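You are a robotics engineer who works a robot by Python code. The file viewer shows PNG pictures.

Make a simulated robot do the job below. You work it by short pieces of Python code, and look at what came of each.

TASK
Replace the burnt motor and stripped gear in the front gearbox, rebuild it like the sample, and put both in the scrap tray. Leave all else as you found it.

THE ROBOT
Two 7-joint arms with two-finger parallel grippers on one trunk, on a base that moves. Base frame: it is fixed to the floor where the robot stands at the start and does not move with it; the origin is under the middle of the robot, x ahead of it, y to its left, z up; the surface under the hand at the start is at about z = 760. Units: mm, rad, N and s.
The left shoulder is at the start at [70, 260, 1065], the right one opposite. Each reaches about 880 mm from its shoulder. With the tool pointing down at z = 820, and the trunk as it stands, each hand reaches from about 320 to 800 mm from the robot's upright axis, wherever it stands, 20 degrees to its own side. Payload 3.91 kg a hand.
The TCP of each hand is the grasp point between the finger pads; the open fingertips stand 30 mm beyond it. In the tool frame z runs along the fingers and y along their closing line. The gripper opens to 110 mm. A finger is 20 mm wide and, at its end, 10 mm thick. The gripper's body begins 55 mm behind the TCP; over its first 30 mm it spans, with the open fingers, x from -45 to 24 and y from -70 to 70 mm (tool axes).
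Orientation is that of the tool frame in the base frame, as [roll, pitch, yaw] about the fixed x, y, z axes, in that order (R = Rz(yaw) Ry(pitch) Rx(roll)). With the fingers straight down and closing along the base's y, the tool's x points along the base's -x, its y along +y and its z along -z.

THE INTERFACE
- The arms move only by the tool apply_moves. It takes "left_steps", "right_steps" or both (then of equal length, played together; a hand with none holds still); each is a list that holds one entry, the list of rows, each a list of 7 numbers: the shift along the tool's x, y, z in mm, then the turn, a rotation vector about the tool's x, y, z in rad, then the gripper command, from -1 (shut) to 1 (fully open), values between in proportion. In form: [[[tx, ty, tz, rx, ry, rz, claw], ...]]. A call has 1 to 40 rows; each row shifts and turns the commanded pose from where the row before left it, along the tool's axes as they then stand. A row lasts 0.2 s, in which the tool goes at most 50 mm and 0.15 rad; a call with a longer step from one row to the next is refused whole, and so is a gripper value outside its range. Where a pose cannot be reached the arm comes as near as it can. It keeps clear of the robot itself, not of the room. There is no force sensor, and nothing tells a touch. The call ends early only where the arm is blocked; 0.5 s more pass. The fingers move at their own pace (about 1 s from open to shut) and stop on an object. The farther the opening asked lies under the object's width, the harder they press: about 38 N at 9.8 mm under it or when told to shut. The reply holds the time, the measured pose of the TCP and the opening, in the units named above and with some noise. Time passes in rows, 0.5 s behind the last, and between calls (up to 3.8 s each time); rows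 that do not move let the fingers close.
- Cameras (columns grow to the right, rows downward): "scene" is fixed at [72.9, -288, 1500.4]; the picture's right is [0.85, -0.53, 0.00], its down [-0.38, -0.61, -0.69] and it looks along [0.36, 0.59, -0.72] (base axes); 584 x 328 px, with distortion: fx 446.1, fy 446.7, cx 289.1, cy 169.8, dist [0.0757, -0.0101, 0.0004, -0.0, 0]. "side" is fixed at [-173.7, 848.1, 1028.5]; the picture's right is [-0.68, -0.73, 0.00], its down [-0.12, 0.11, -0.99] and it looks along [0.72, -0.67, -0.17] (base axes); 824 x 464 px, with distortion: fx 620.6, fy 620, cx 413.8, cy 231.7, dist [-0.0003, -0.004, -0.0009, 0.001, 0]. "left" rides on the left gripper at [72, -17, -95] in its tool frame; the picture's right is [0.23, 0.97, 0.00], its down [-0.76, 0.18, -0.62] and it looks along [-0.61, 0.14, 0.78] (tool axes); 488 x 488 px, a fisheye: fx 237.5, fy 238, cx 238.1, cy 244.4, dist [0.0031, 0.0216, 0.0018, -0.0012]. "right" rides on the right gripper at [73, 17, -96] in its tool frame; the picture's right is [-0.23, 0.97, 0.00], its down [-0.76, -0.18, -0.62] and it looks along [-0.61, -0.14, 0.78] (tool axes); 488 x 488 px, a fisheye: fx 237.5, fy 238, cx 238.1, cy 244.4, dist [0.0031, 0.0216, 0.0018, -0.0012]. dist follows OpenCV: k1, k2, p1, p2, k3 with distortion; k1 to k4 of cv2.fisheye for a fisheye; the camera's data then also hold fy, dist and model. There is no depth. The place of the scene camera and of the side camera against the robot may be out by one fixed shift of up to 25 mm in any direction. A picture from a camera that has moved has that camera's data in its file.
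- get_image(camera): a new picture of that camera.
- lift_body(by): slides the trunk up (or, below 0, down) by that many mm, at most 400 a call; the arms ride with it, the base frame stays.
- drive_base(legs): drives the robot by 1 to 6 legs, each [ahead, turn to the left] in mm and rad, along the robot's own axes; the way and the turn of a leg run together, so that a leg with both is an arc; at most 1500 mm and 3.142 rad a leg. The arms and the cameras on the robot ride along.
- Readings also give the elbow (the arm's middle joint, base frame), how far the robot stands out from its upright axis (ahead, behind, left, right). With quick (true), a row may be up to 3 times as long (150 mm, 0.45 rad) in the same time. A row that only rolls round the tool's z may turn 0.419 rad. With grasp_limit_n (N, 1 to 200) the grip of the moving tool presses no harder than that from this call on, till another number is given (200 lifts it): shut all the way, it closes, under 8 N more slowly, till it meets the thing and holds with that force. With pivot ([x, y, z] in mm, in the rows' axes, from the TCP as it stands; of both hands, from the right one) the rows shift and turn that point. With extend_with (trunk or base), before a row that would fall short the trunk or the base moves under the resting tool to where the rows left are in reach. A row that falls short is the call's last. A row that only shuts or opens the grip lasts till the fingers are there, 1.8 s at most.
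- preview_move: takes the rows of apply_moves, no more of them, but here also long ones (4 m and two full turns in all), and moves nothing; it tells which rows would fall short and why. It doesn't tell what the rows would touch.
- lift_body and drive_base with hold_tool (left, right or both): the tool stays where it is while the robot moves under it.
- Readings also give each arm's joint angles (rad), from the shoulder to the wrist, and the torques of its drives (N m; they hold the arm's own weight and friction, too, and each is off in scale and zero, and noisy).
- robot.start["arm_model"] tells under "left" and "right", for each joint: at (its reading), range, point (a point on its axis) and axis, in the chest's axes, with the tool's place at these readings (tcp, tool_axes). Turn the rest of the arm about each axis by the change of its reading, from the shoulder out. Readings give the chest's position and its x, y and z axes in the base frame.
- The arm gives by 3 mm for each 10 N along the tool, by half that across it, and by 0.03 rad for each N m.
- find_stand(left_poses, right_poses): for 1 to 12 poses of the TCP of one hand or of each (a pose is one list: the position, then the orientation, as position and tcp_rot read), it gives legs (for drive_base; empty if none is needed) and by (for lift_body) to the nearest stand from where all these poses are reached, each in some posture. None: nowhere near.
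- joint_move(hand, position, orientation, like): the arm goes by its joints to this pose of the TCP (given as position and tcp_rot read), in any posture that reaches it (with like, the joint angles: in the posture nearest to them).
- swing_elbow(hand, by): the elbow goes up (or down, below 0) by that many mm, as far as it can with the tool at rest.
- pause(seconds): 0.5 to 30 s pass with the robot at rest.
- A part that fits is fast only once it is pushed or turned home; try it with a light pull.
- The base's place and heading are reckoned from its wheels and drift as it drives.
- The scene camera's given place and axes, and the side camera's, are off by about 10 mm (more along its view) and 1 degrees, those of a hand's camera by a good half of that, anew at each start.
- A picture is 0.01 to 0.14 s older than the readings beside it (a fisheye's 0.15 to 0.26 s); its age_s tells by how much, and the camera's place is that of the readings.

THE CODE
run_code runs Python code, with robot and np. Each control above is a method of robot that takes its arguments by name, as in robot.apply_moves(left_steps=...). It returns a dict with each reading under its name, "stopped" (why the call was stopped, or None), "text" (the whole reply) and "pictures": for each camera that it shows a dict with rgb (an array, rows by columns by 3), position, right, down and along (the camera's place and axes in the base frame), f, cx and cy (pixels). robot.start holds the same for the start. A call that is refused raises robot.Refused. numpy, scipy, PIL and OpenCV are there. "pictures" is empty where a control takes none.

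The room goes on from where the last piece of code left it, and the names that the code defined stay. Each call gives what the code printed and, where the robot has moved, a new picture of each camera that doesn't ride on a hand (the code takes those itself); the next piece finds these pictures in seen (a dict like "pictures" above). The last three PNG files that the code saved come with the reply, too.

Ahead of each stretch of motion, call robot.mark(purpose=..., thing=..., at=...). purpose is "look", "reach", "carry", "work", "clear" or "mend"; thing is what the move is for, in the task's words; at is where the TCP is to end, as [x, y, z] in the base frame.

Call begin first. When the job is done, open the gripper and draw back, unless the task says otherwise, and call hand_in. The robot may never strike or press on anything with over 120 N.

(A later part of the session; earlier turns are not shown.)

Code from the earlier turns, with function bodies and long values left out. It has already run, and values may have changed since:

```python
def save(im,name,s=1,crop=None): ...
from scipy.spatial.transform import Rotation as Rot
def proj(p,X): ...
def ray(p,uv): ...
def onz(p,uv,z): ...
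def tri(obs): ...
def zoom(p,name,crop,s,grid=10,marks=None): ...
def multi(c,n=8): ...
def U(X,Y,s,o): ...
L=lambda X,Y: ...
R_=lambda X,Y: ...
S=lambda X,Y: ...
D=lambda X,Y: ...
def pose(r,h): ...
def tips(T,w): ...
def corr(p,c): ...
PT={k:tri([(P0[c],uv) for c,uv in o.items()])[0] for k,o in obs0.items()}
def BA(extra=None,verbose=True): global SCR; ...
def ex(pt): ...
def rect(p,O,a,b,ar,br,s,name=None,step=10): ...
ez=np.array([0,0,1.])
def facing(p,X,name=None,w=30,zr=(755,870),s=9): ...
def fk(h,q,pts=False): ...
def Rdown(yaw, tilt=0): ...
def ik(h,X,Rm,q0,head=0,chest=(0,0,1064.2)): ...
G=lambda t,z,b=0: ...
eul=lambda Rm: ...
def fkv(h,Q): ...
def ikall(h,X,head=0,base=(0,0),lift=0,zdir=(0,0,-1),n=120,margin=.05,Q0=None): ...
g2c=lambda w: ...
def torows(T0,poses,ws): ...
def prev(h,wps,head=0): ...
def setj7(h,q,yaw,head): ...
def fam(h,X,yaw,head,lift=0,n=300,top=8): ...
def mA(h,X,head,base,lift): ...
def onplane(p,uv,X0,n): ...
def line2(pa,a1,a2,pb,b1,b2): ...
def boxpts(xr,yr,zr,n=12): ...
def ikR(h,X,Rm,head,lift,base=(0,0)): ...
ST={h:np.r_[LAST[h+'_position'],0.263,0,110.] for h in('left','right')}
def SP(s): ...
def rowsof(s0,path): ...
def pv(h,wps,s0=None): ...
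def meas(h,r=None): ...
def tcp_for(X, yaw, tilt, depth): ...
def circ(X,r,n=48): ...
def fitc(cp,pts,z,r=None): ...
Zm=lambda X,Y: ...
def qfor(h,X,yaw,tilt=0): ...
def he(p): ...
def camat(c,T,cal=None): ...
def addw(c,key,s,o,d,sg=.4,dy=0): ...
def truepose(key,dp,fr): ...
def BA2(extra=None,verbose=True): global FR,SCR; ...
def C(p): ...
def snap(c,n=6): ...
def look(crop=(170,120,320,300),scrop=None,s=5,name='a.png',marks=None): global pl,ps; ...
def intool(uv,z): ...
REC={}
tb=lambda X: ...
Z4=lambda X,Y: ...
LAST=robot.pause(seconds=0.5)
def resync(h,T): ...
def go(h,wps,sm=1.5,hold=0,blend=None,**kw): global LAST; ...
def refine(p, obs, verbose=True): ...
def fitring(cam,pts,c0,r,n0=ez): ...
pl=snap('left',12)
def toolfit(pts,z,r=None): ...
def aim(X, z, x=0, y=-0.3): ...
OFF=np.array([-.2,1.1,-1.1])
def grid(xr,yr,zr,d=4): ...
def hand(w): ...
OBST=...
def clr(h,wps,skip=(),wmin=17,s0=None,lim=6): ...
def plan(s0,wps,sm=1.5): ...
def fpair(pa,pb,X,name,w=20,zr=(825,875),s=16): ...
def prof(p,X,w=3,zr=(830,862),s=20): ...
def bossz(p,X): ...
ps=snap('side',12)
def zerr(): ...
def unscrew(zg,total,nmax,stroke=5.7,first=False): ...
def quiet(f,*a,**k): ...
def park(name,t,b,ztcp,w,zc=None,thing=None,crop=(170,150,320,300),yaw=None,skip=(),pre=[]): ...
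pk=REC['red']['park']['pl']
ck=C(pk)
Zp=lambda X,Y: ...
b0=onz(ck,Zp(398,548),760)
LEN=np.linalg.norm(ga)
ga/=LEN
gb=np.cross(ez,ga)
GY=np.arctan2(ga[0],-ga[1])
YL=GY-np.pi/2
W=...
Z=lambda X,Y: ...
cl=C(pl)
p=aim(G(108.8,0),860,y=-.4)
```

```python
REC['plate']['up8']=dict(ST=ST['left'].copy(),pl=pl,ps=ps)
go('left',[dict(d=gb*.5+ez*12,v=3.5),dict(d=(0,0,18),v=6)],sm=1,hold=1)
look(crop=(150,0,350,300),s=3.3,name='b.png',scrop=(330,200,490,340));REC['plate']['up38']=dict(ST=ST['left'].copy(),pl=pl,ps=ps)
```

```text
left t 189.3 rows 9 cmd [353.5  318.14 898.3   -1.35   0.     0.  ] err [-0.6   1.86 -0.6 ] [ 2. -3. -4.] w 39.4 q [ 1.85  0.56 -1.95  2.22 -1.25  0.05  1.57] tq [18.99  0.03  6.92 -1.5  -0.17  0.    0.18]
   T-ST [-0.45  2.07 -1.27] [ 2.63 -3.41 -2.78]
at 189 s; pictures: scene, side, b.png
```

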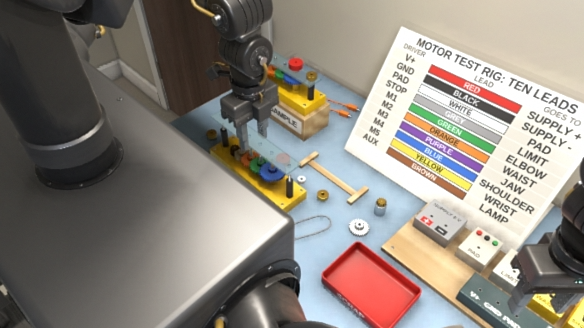

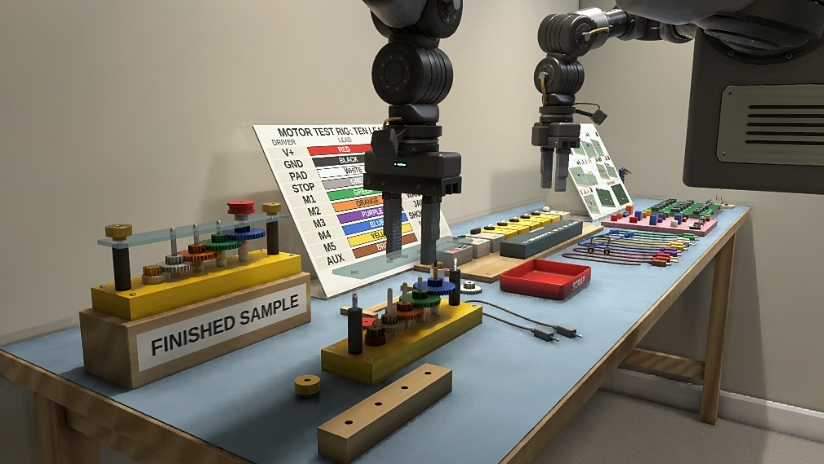

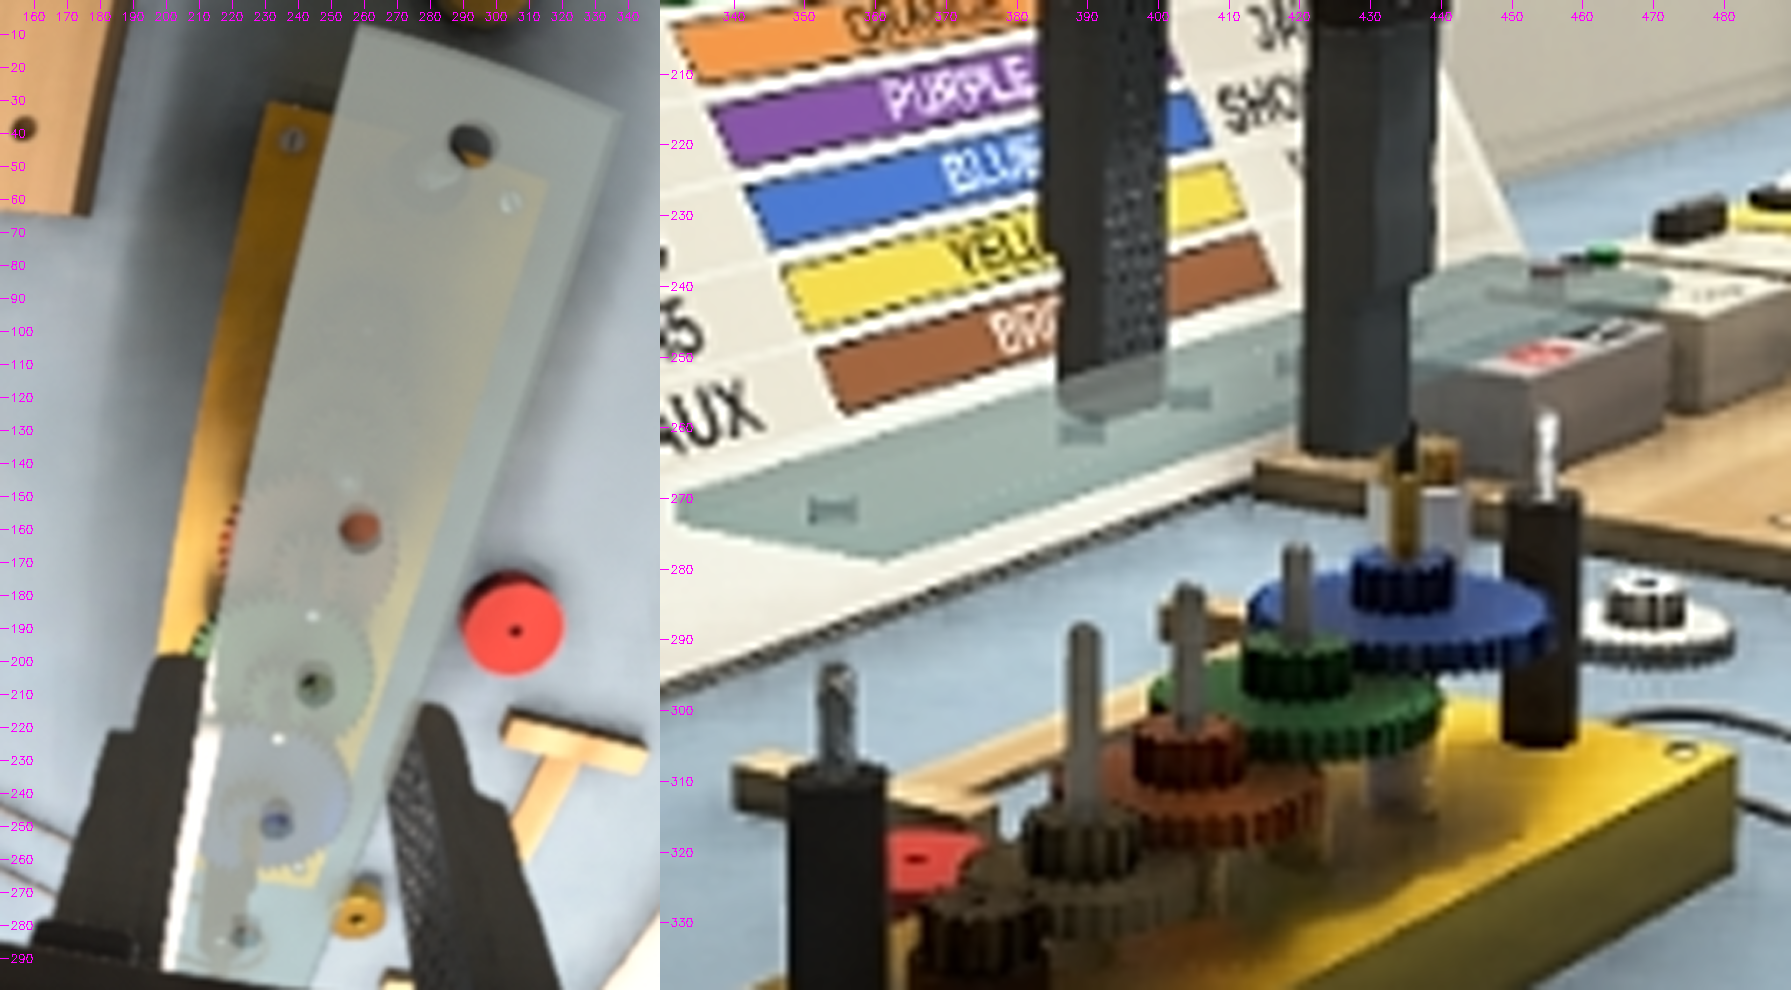

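```python
del OBST['plate']
p=G(210,793.5,121)-OFF
W=[dict(d=(0,0,6),v=12),dict(p=np.r_[p[:2],900],v=30),dict(p=p+[0,0,25],v=28),dict(p=p+[0,0,5],v=10)]
clr('left',W+[dict(p=p),dict(w=52)],wmin=39)
robot.mark(purpose='carry',thing='clear cover plate',at=list(p))
go('left',W,hold=1)
look(crop=(150,0,350,300),s=3.3,name='b.png',scrop=(300,230,460,350))
```

```text
near: {}
left t 192.2 rows 14 cmd [493.79 246.26 799.6   -1.35   0.     0.  ] err [-0.89  2.54 -2.3 ] [ 2. -3. -4.] w 39.4 q [ 1.61  0.19 -2.02  1.5  -1.13  0.06  1.28] tq [23.4   0.66  7.06 -1.44 -0.1  -0.14  0.27]
   T-ST [-0.66  2.62 -2.2 ] [ 1.91 -4.14 -2.72]
at 192 s; pictures: scene, side, b.png
```

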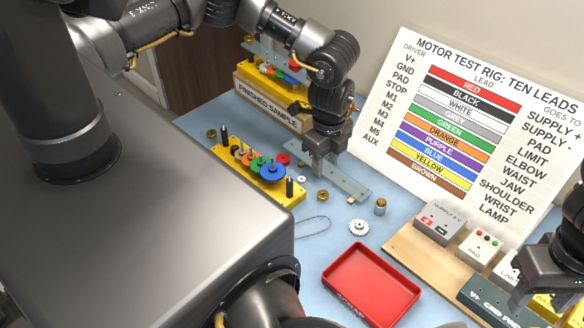

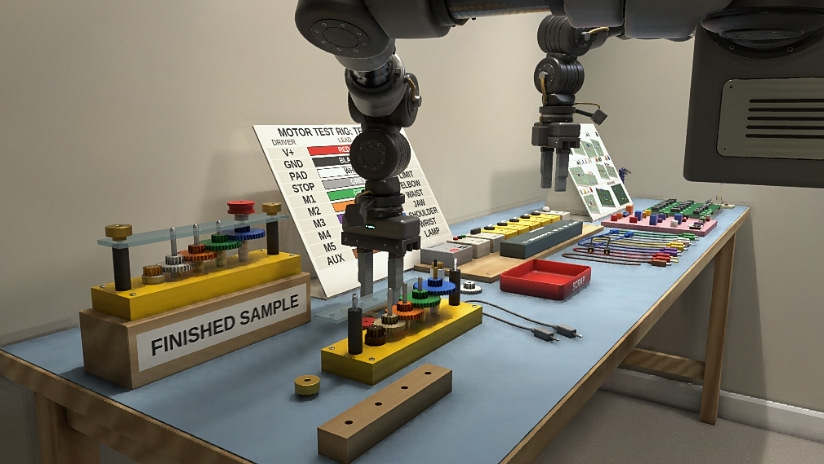

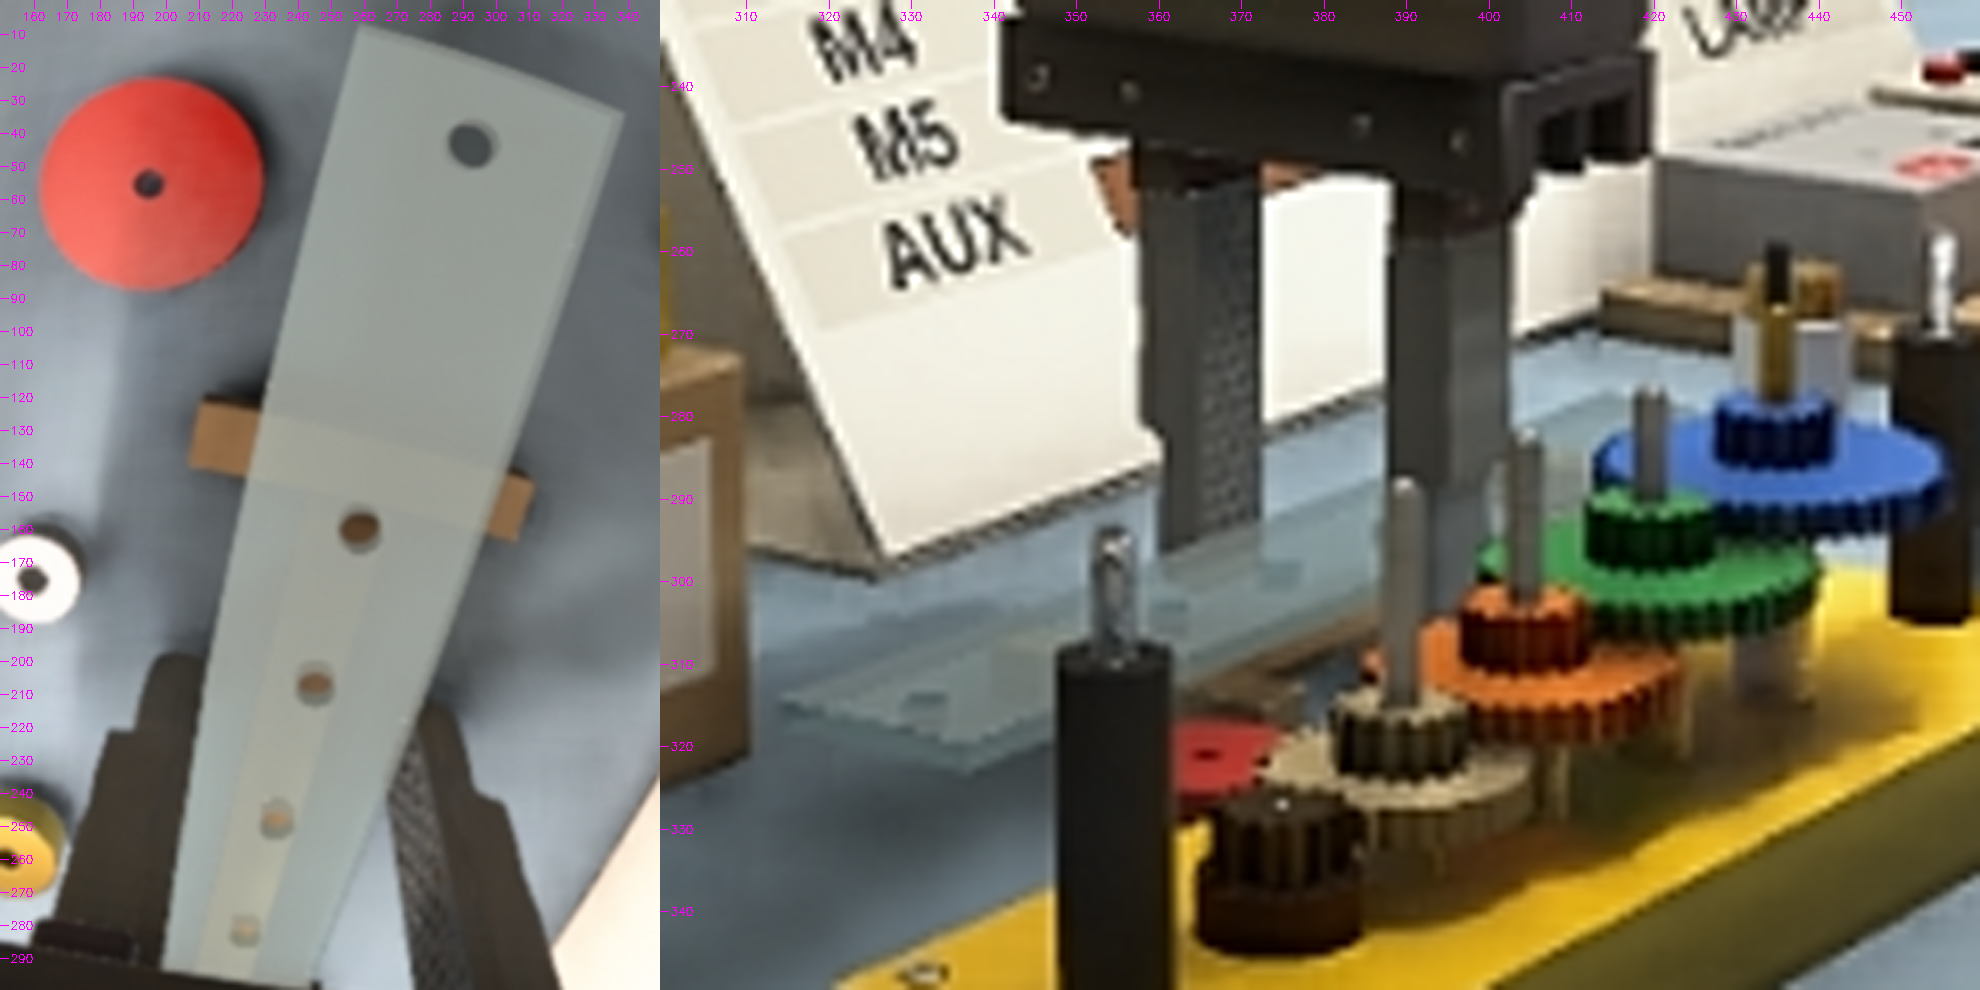

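```python
go('left',[dict(d=(0,0,-4.8),v=2.5)],sm=1)
robot.mark(purpose='clear',thing='clear cover plate',at=list(ST['left'][:3]+[0,0,100]))
go('left',[dict(w=52,n=1)],sm=0,hold=1)
look(crop=(150,0,350,300),s=3.3,name='a.png',scrop=(300,230,460,350));REC['plate']['park']=dict(ST=ST['left'].copy(),pl=pl)
OBST['platep']=(86,332,100,141,760,773)
OFF=np.array([-.3,1.3,-1.4])
W=[dict(z=830,v=20),dict(z=895,v=30),dict(p=G(165.3,900)-OFF,v=28,w=32),dict(p=G(165.3,872)-OFF,v=12)]
clr('left',W)
robot.mark(purpose='reach',thing='blue gear',at=list(G(165.3,854)))
go('left',W,hold=1)
look(crop=(170,100,320,280),name='b.png')
```

```text
left t 193.0 rows 3 cmd [493.79 246.26 794.8   -1.35   0.     0.  ] err [-0.19  1.24 -0.5 ] [ 2. -4. -4.] w 39.4 q [ 1.6   0.19 -2.02  1.5  -1.13  0.06  1.27] tq [21.75  1.51  6.48 -1.1   0.18 -0.09  0.21]
left t 194.0 rows 2 cmd [493.79 246.26 794.8   -1.35   0.    52.  ] err [-0.29  1.54 -1.8 ] [ 2. -3. -4.] w 52.5 q [ 1.6   0.19 -2.03  1.49 -1.13  0.06  1.27] tq [23.68  1.43  6.66 -1.53 -0.15 -0.02  0.19]
   T-ST [ 0.02  1.35 -1.58] [ 1.69 -4.28 -2.56]
   near: {'platep': 5.0}
left t 196.9 rows 14 cmd [366.01 263.01 873.4   -1.35   0.    32.  ] err [-0.81  2.29 -1.  ] [1. 1. 0.] w 32.4 q [ 1.77  0.4  -1.93  2.16 -1.23  0.01  1.68] tq [19.98  0.96  6.65 -1.03 -0.06 -0.09  0.2 ]
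   T-ST [-1.06  2.2  -1.46] [ 0.95  0.7  -0.1 ]
at 197 s; pictures: scene, side, a.png, b.png
```

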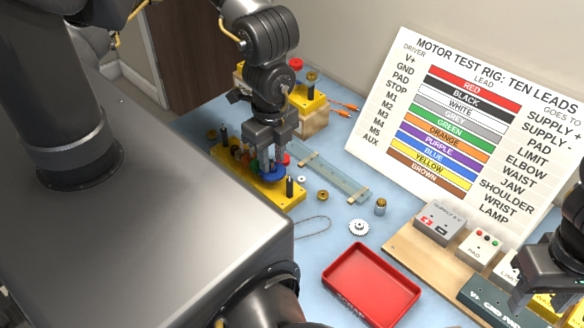

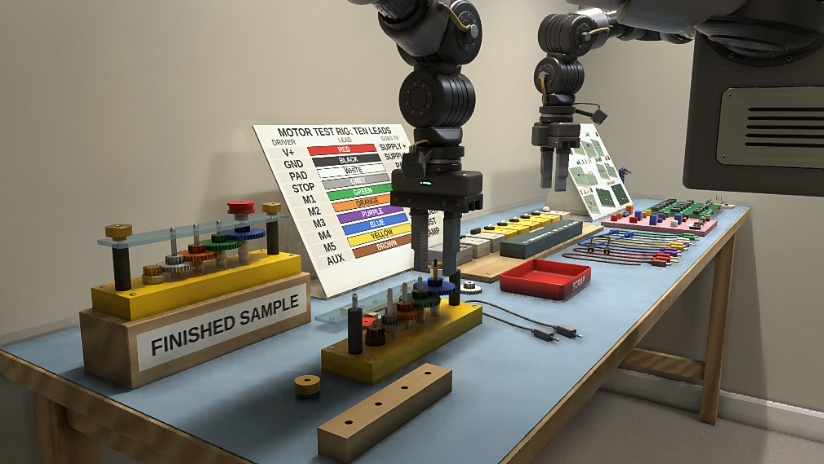

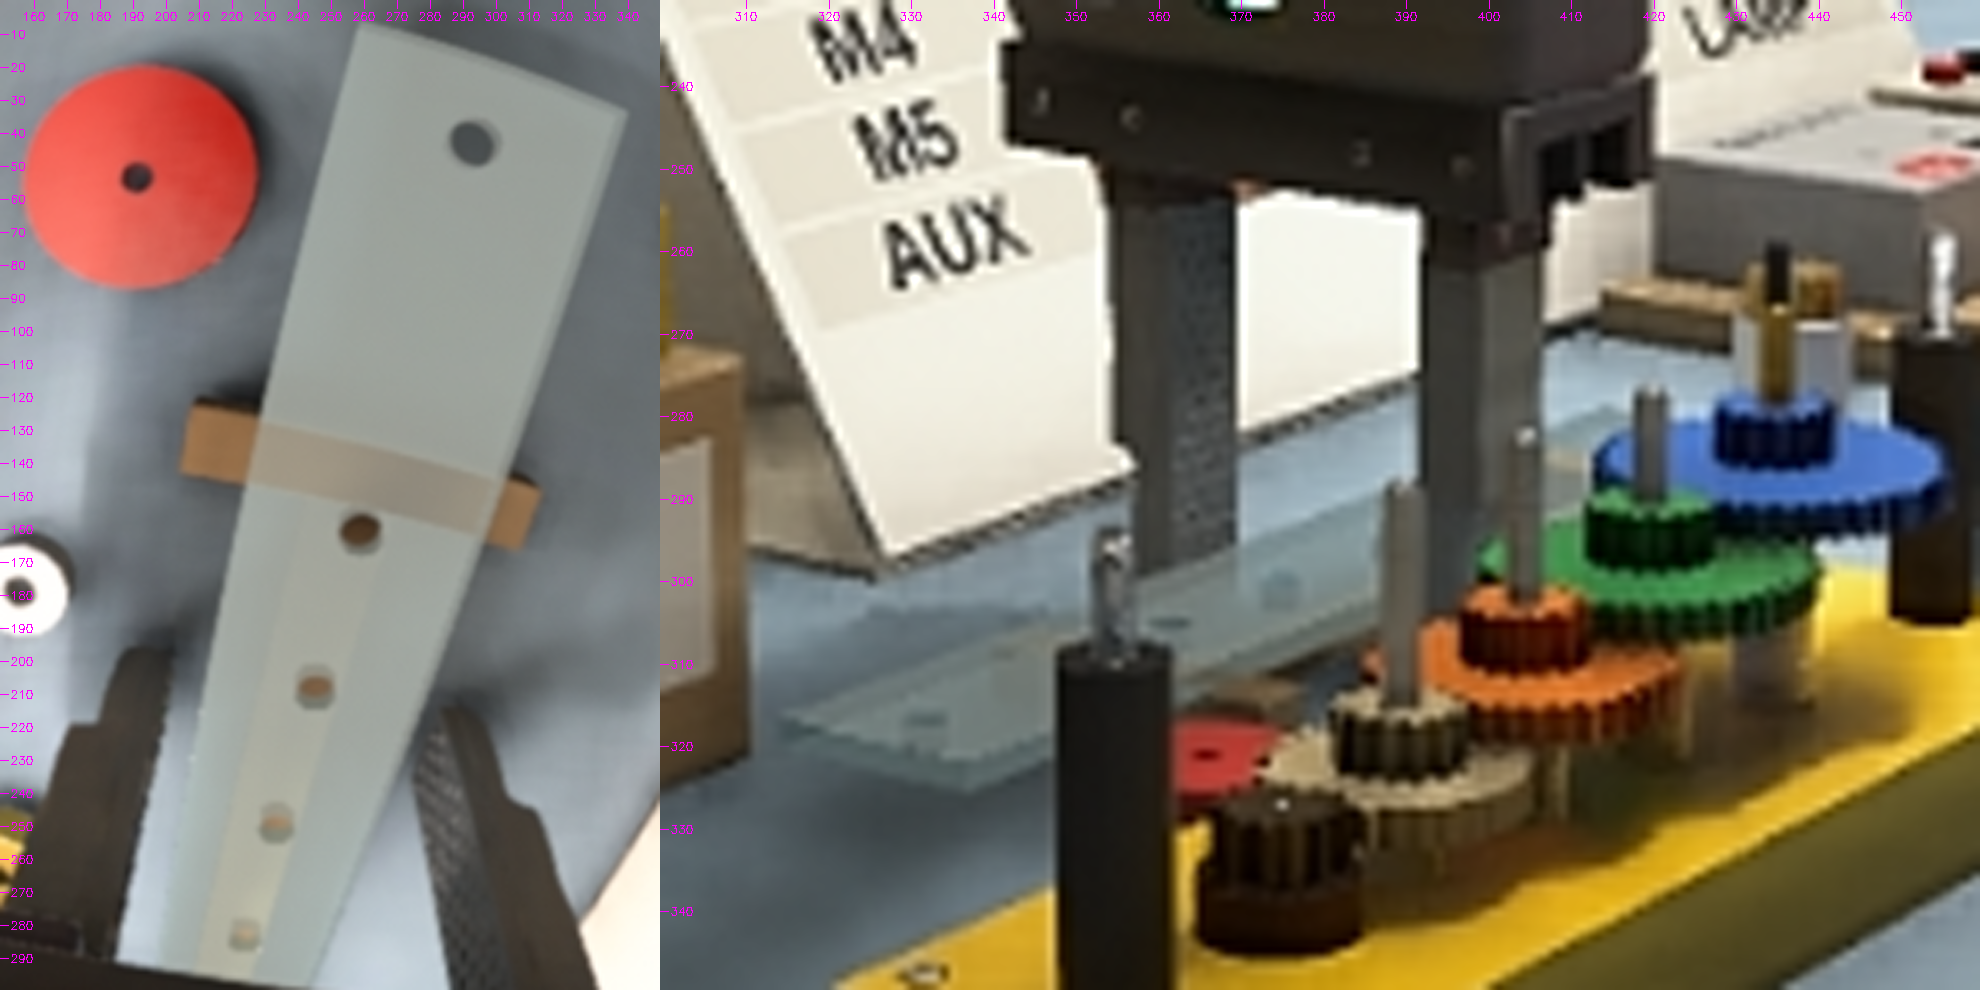

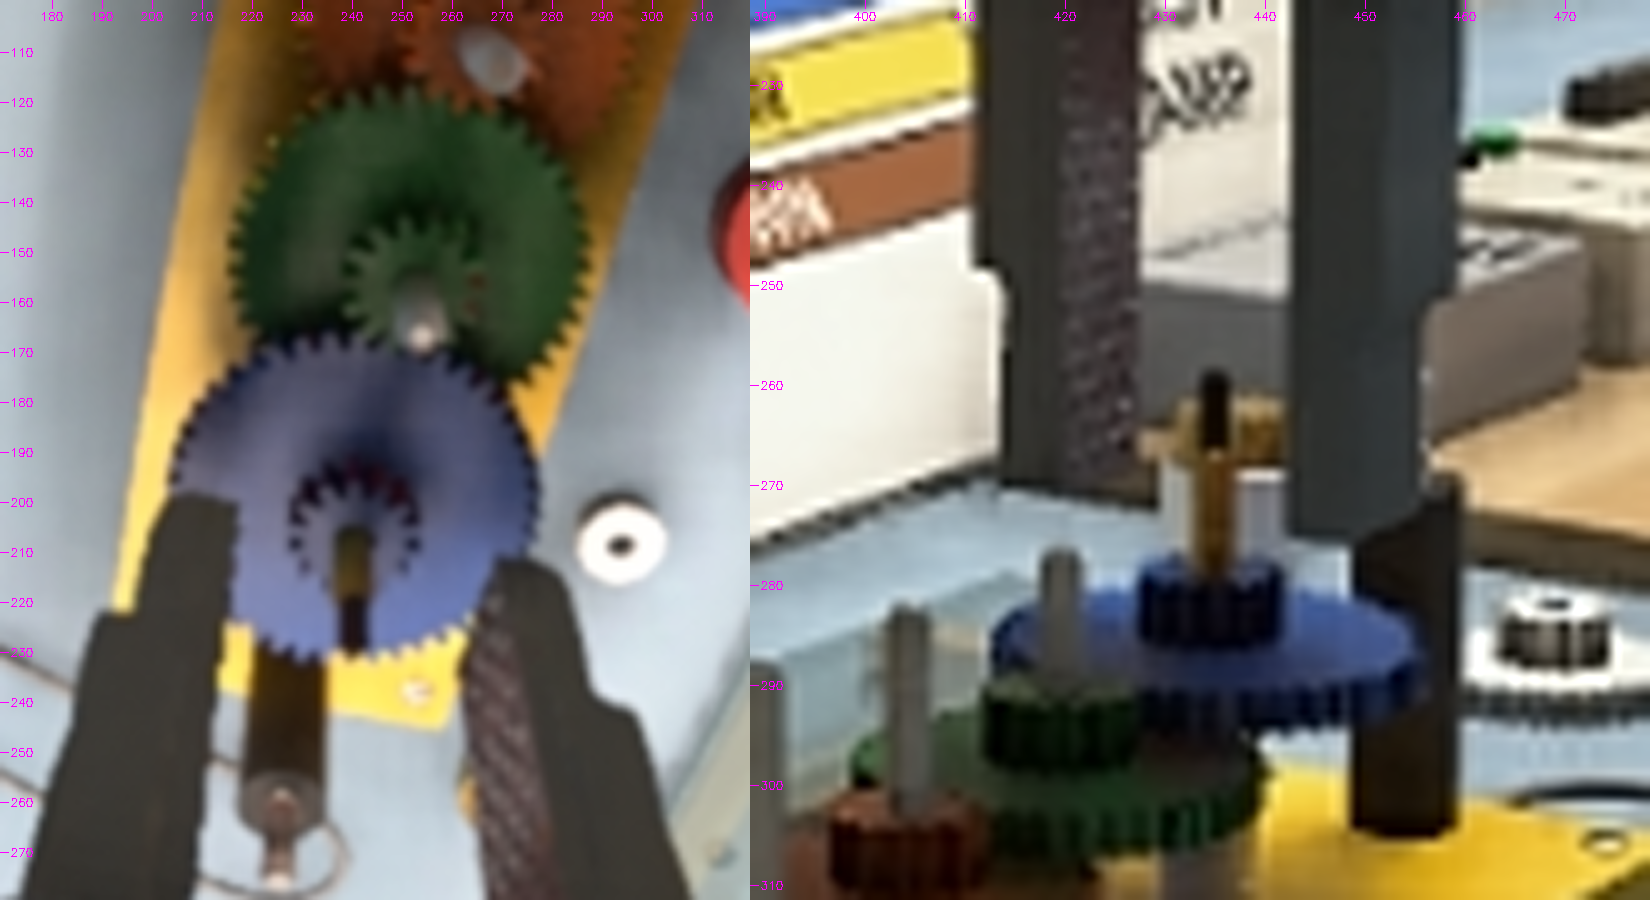

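```python
Z=lambda X,Y:U(X,Y,5,(170,100))
c,e=fitc(C(pl),[Z(*u) for u in[(170,480),(203,385),(283,338),(400,338),(492,385),(540,470),(474,618),(372,661),(268,652)]],823);print(tb(np.r_[c[:2],0]),c[2],e)
c2,e=fitc(C(pl),[Z(*u) for u in[(291,535),(305,497),(352,477),(400,495),(419,540),(405,578),(303,573)]],832);print(tb(np.r_[c2[:2],0]),c2[2],e)
print(tb(onz(C(pl),Z(353,645),858)),tb(onz(C(pl),Z(417,690),784.8)))
def gripgear(name,c,ztcp,thing,f=20):
    p=aim(c,ztcp,y=-.4)
    clr('left',[dict(p=p+[0,0,7],w=30),dict(p=p),dict(w=16)],lim=3)
    robot.mark(purpose='reach',thing=thing,at=list(p))
    go('left',[dict(p=p+[0,0,7],v=8,w=30),dict(p=p,v=5)])
    go('left',[dict(w=0,n=1)],sm=0,grasp_limit_n=f)
    look(crop=(180,150,310,280),s=6,name='a.png');REC[name]=dict(ST=ST['left'].copy(),pl=pl,ps=ps,w=LAST['left_grip_width'])
    robot.mark(purpose='work',thing=thing,at=list(p+[0,0,48]))
    go('left',[dict(d=(0,0,12),v=3.5)],sm=1,hold=1)
    look(crop=(180,150,310,280),s=6,name='b.png');REC[name]['up']=dict(ST=ST['left'].copy(),pl=pl,ps=ps)
gripgear('blue',(c+c2)/2,854.2,'blue gear')
```

```text
[163.09  -1.13   0.  ] 27.94212827494166 1.3328945390126634
[162.5   -0.64   0.  ] 9.338910849951793 0.4147436776084419
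[162.22  -1.26 858.  ] [221.76  26.96 784.8 ]
   near: {'blue': 1.3}
left t 198.4 rows 5 cmd [365.74 264.45 855.66  -1.35   0.    30.  ] err [-1.14  0.85 -2.06] [-0.  1.  2.] w 29.7 q [ 1.74  0.4  -1.95  2.14 -1.23 -0.04  1.67] tq [19.73  0.15  6.63 -0.95 -0.06  0.    0.15]
left t 199.8 rows 1 cmd [365.74 264.45 855.66  -1.35   0.     0.  ] err [-1.14  1.05 -2.36] [ 3.  2. -1.] w 15.3 q [ 1.74  0.4  -1.95  2.14 -1.23 -0.04  1.67] tq [19.47  1.59  6.31 -0.79 -0.18  0.07  0.19]
   T-ST [-1.53  1.36 -2.1 ] [ 1.81  2.6  -0.27]
left t 201.2 rows 6 cmd [365.74 264.45 867.66  -1.35   0.     0.  ] err [-0.54  1.35 -0.66] [ 3.  2. -1.] w 15.3 q [ 1.77  0.4  -1.95  2.15 -1.22 -0.01  1.68] tq [20.25  0.87  7.06 -1.34 -0.14  0.02  0.17]
   T-ST [-1.15  0.94 -1.23] [ 1.61  2.23 -0.42]
at 201 s; pictures: scene, side, a.png, b.png
```

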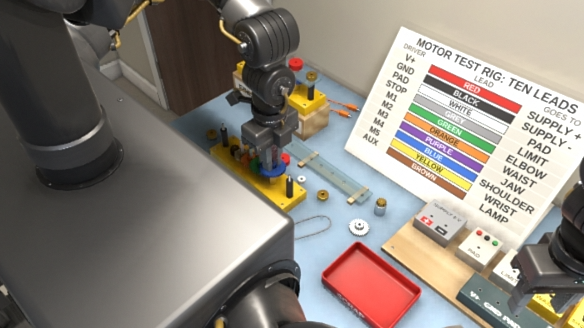

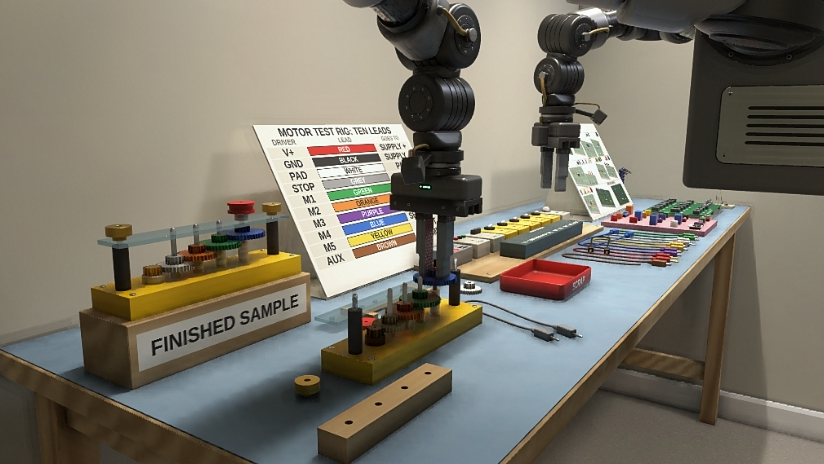

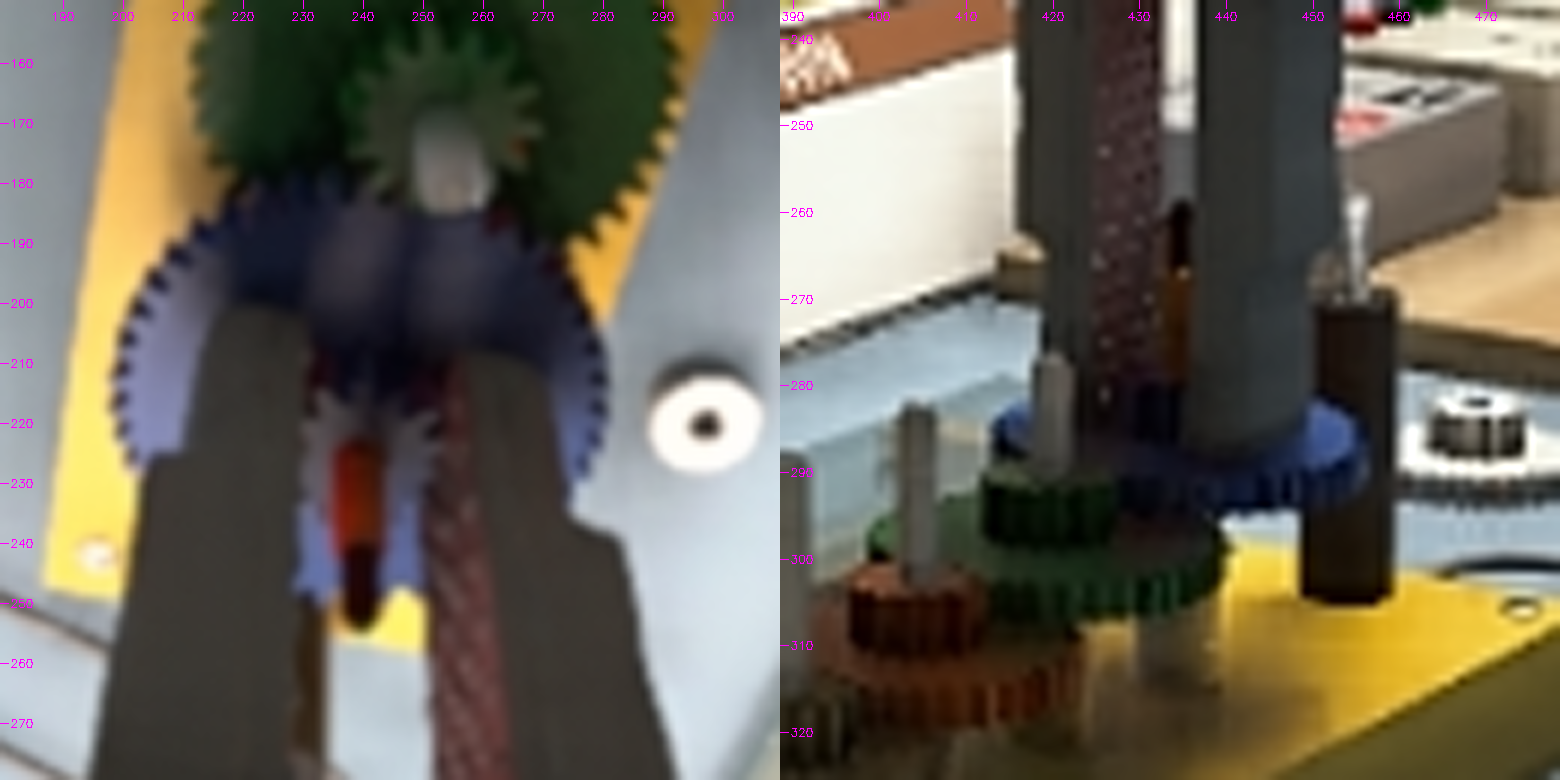

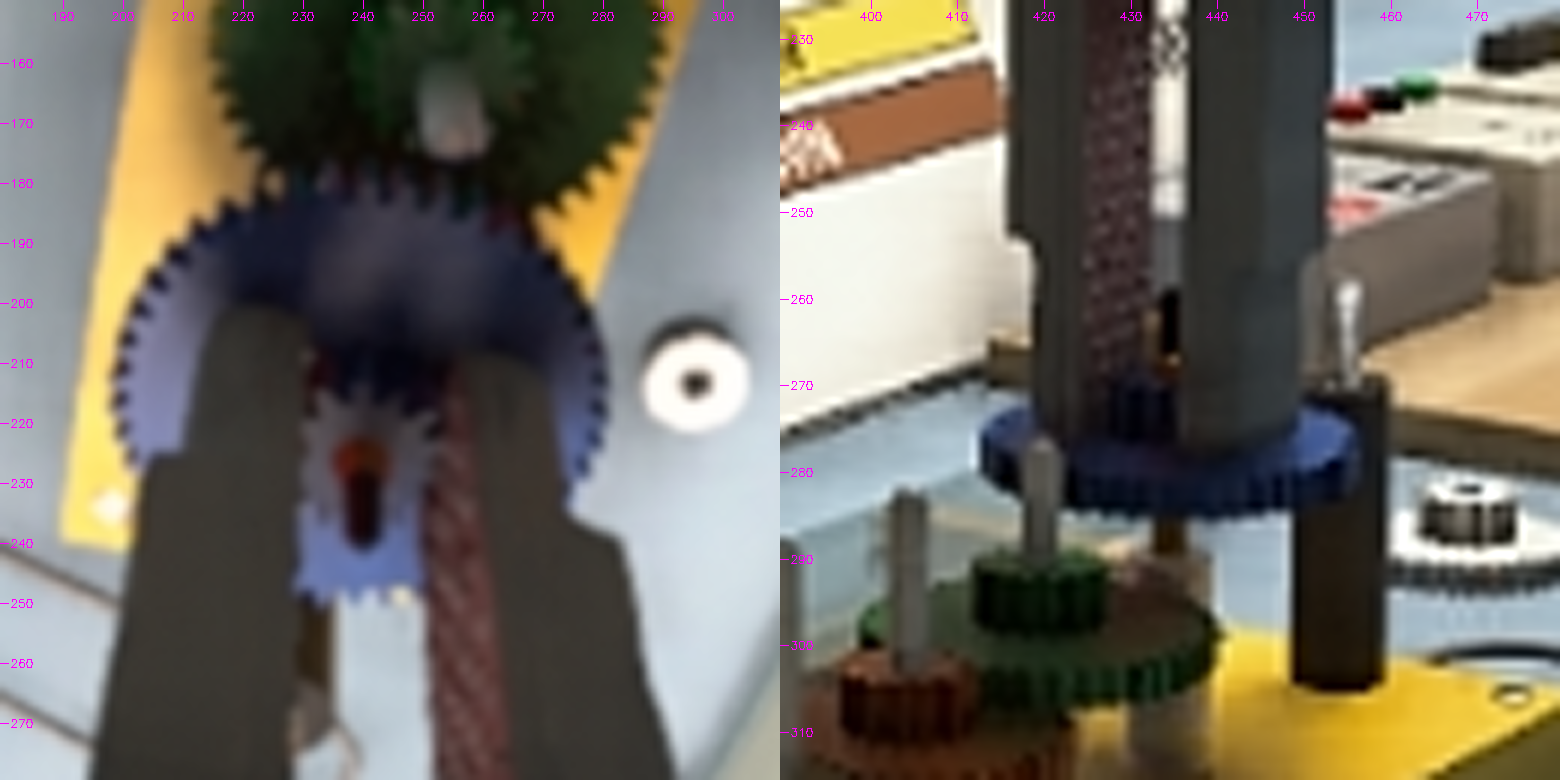

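```python
go('left',[dict(d=(0,0,38),v=8)],sm=1,hold=1)
look(crop=(180,150,310,280),s=6,name='b.png',scrop=(385,215,485,315));REC['blue']['clear']=dict(ST=ST['left'].copy(),pl=pl,ps=ps)
del OBST['blue']
for t in(165,100):
    p=G(t,797,-78)-OFF
    pv('left',[dict(p=np.r_[p[:2],903]),dict(p=p)])
```

```text
left t 203.1 rows 7 cmd [365.74 264.45 905.66  -1.35   0.     0.  ] err [ 0.66  1.15 -2.26] [ 3.  2. -1.] w 15.3 q [ 1.9   0.4  -1.98  2.19 -1.18  0.09  1.71] tq [19.83  1.23  6.89 -2.1  -0.21 -0.04  0.15]
   T-ST [-0.69  1.52 -1.57] [ 2.09  1.05 -1.07]
7 rows: every row is in reach
7 rows: every row is in reach
at 203 s; pictures: scene, side, b.png
```

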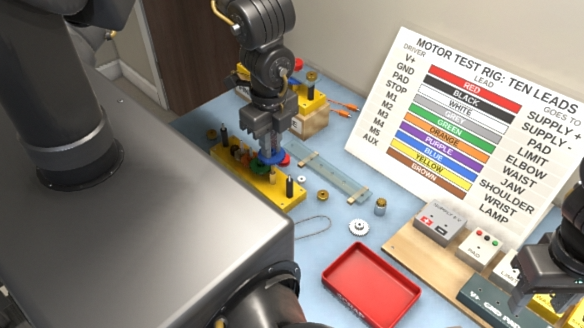

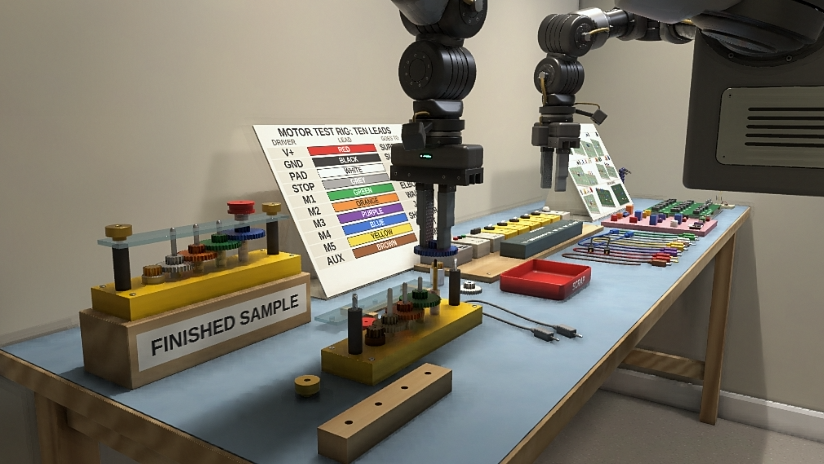

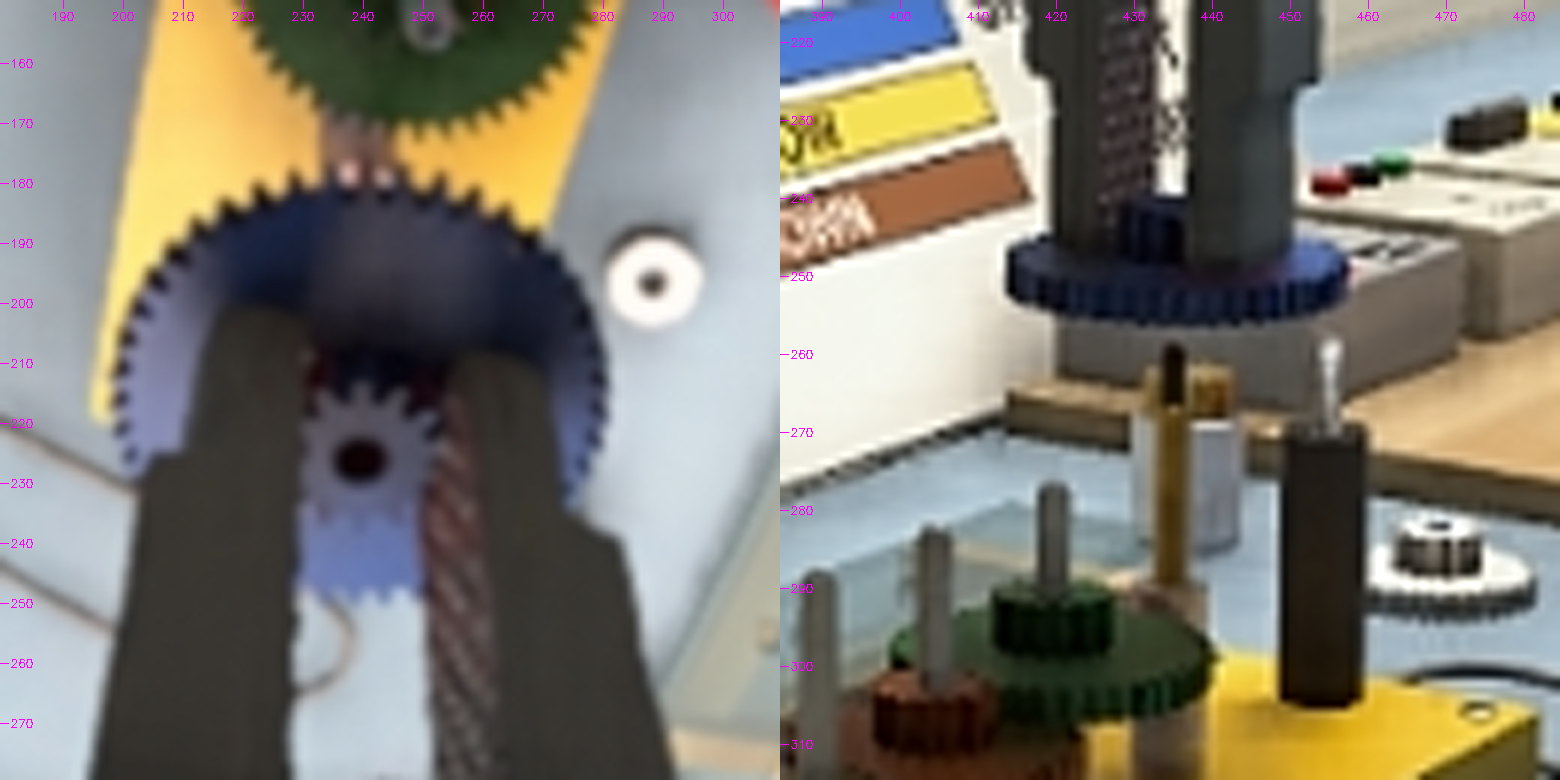

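```python
OFF=np.array([-.6,1.3,-1.4])
OBST['sl4']=(165.2,0,5.5,784,817)
park('blue',167,-78,796.7,30,thing='blue gear',crop=(170,140,320,290))
OBST['bluep']=(167,-78,28,760,766)
def over(t,z,thing,zt,b=0,w=32,zc=885,yaw=None,crop=(170,100,320,280),name='b.png',**k):
    W=[dict(z=max(ST['left'][2]+20,min(830,zc)),v=20),dict(z=zc,v=30),dict(p=G(t,zc+3,b)-OFF,v=28,w=w,yaw=ST['left'][3] if yaw is None else yaw,om=.145),dict(p=G(t,z,b)-OFF,v=14)]
    near=clr('left',W);assert all(v>=.4 for v in near.values())
    robot.mark(purpose='reach',thing=thing,at=list(G(t,zt,b)))
    go('left',W,hold=1);look(crop=crop,name=name,**k)
over(129,864,'green gear',846)
```

```text
near: {}
left t 205.2 rows 10 cmd [290.6  244.17 798.1   -1.35   0.     0.  ] err [-1.    1.23 -2.1 ] [ 3.  2. -1.] w 15.3 q [ 1.61  0.33 -2.07  2.32 -1.18 -0.29  1.89] tq [16.97  0.1   5.25  0.61  0.09 -0.07  0.21]
left t 206.0 rows 1 cmd [290.6  244.17 798.1   -1.35   0.    30.  ] err [-1.2   0.93 -2.5 ] [ 3.  2. -1.] w 30.0 q [ 1.61  0.33 -2.07  2.32 -1.18 -0.29  1.89] tq [17.87  0.34  5.59  0.99 -0.15 -0.23  0.19]
   T-ST [-0.9   0.96 -2.58] [1.83 1.99 0.13]
   near: {'bluep': 0.7}
left t 208.6 rows 11 cmd [358.31 298.42 865.4   -1.35   0.    32.  ] err [-0.81 -0.22 -2.7 ] [ 0.  4. -1.] w 31.3 q [ 1.8   0.48 -2.02  2.17 -1.18 -0.02  1.6 ] tq [19.34 -0.35  6.97 -0.57 -0.14 -0.05  0.22]
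   T-ST [-0.5   0.28 -2.61] [-0.29  2.53 -1.35]
at 209 s; pictures: scene, side, a.png, b.png
```

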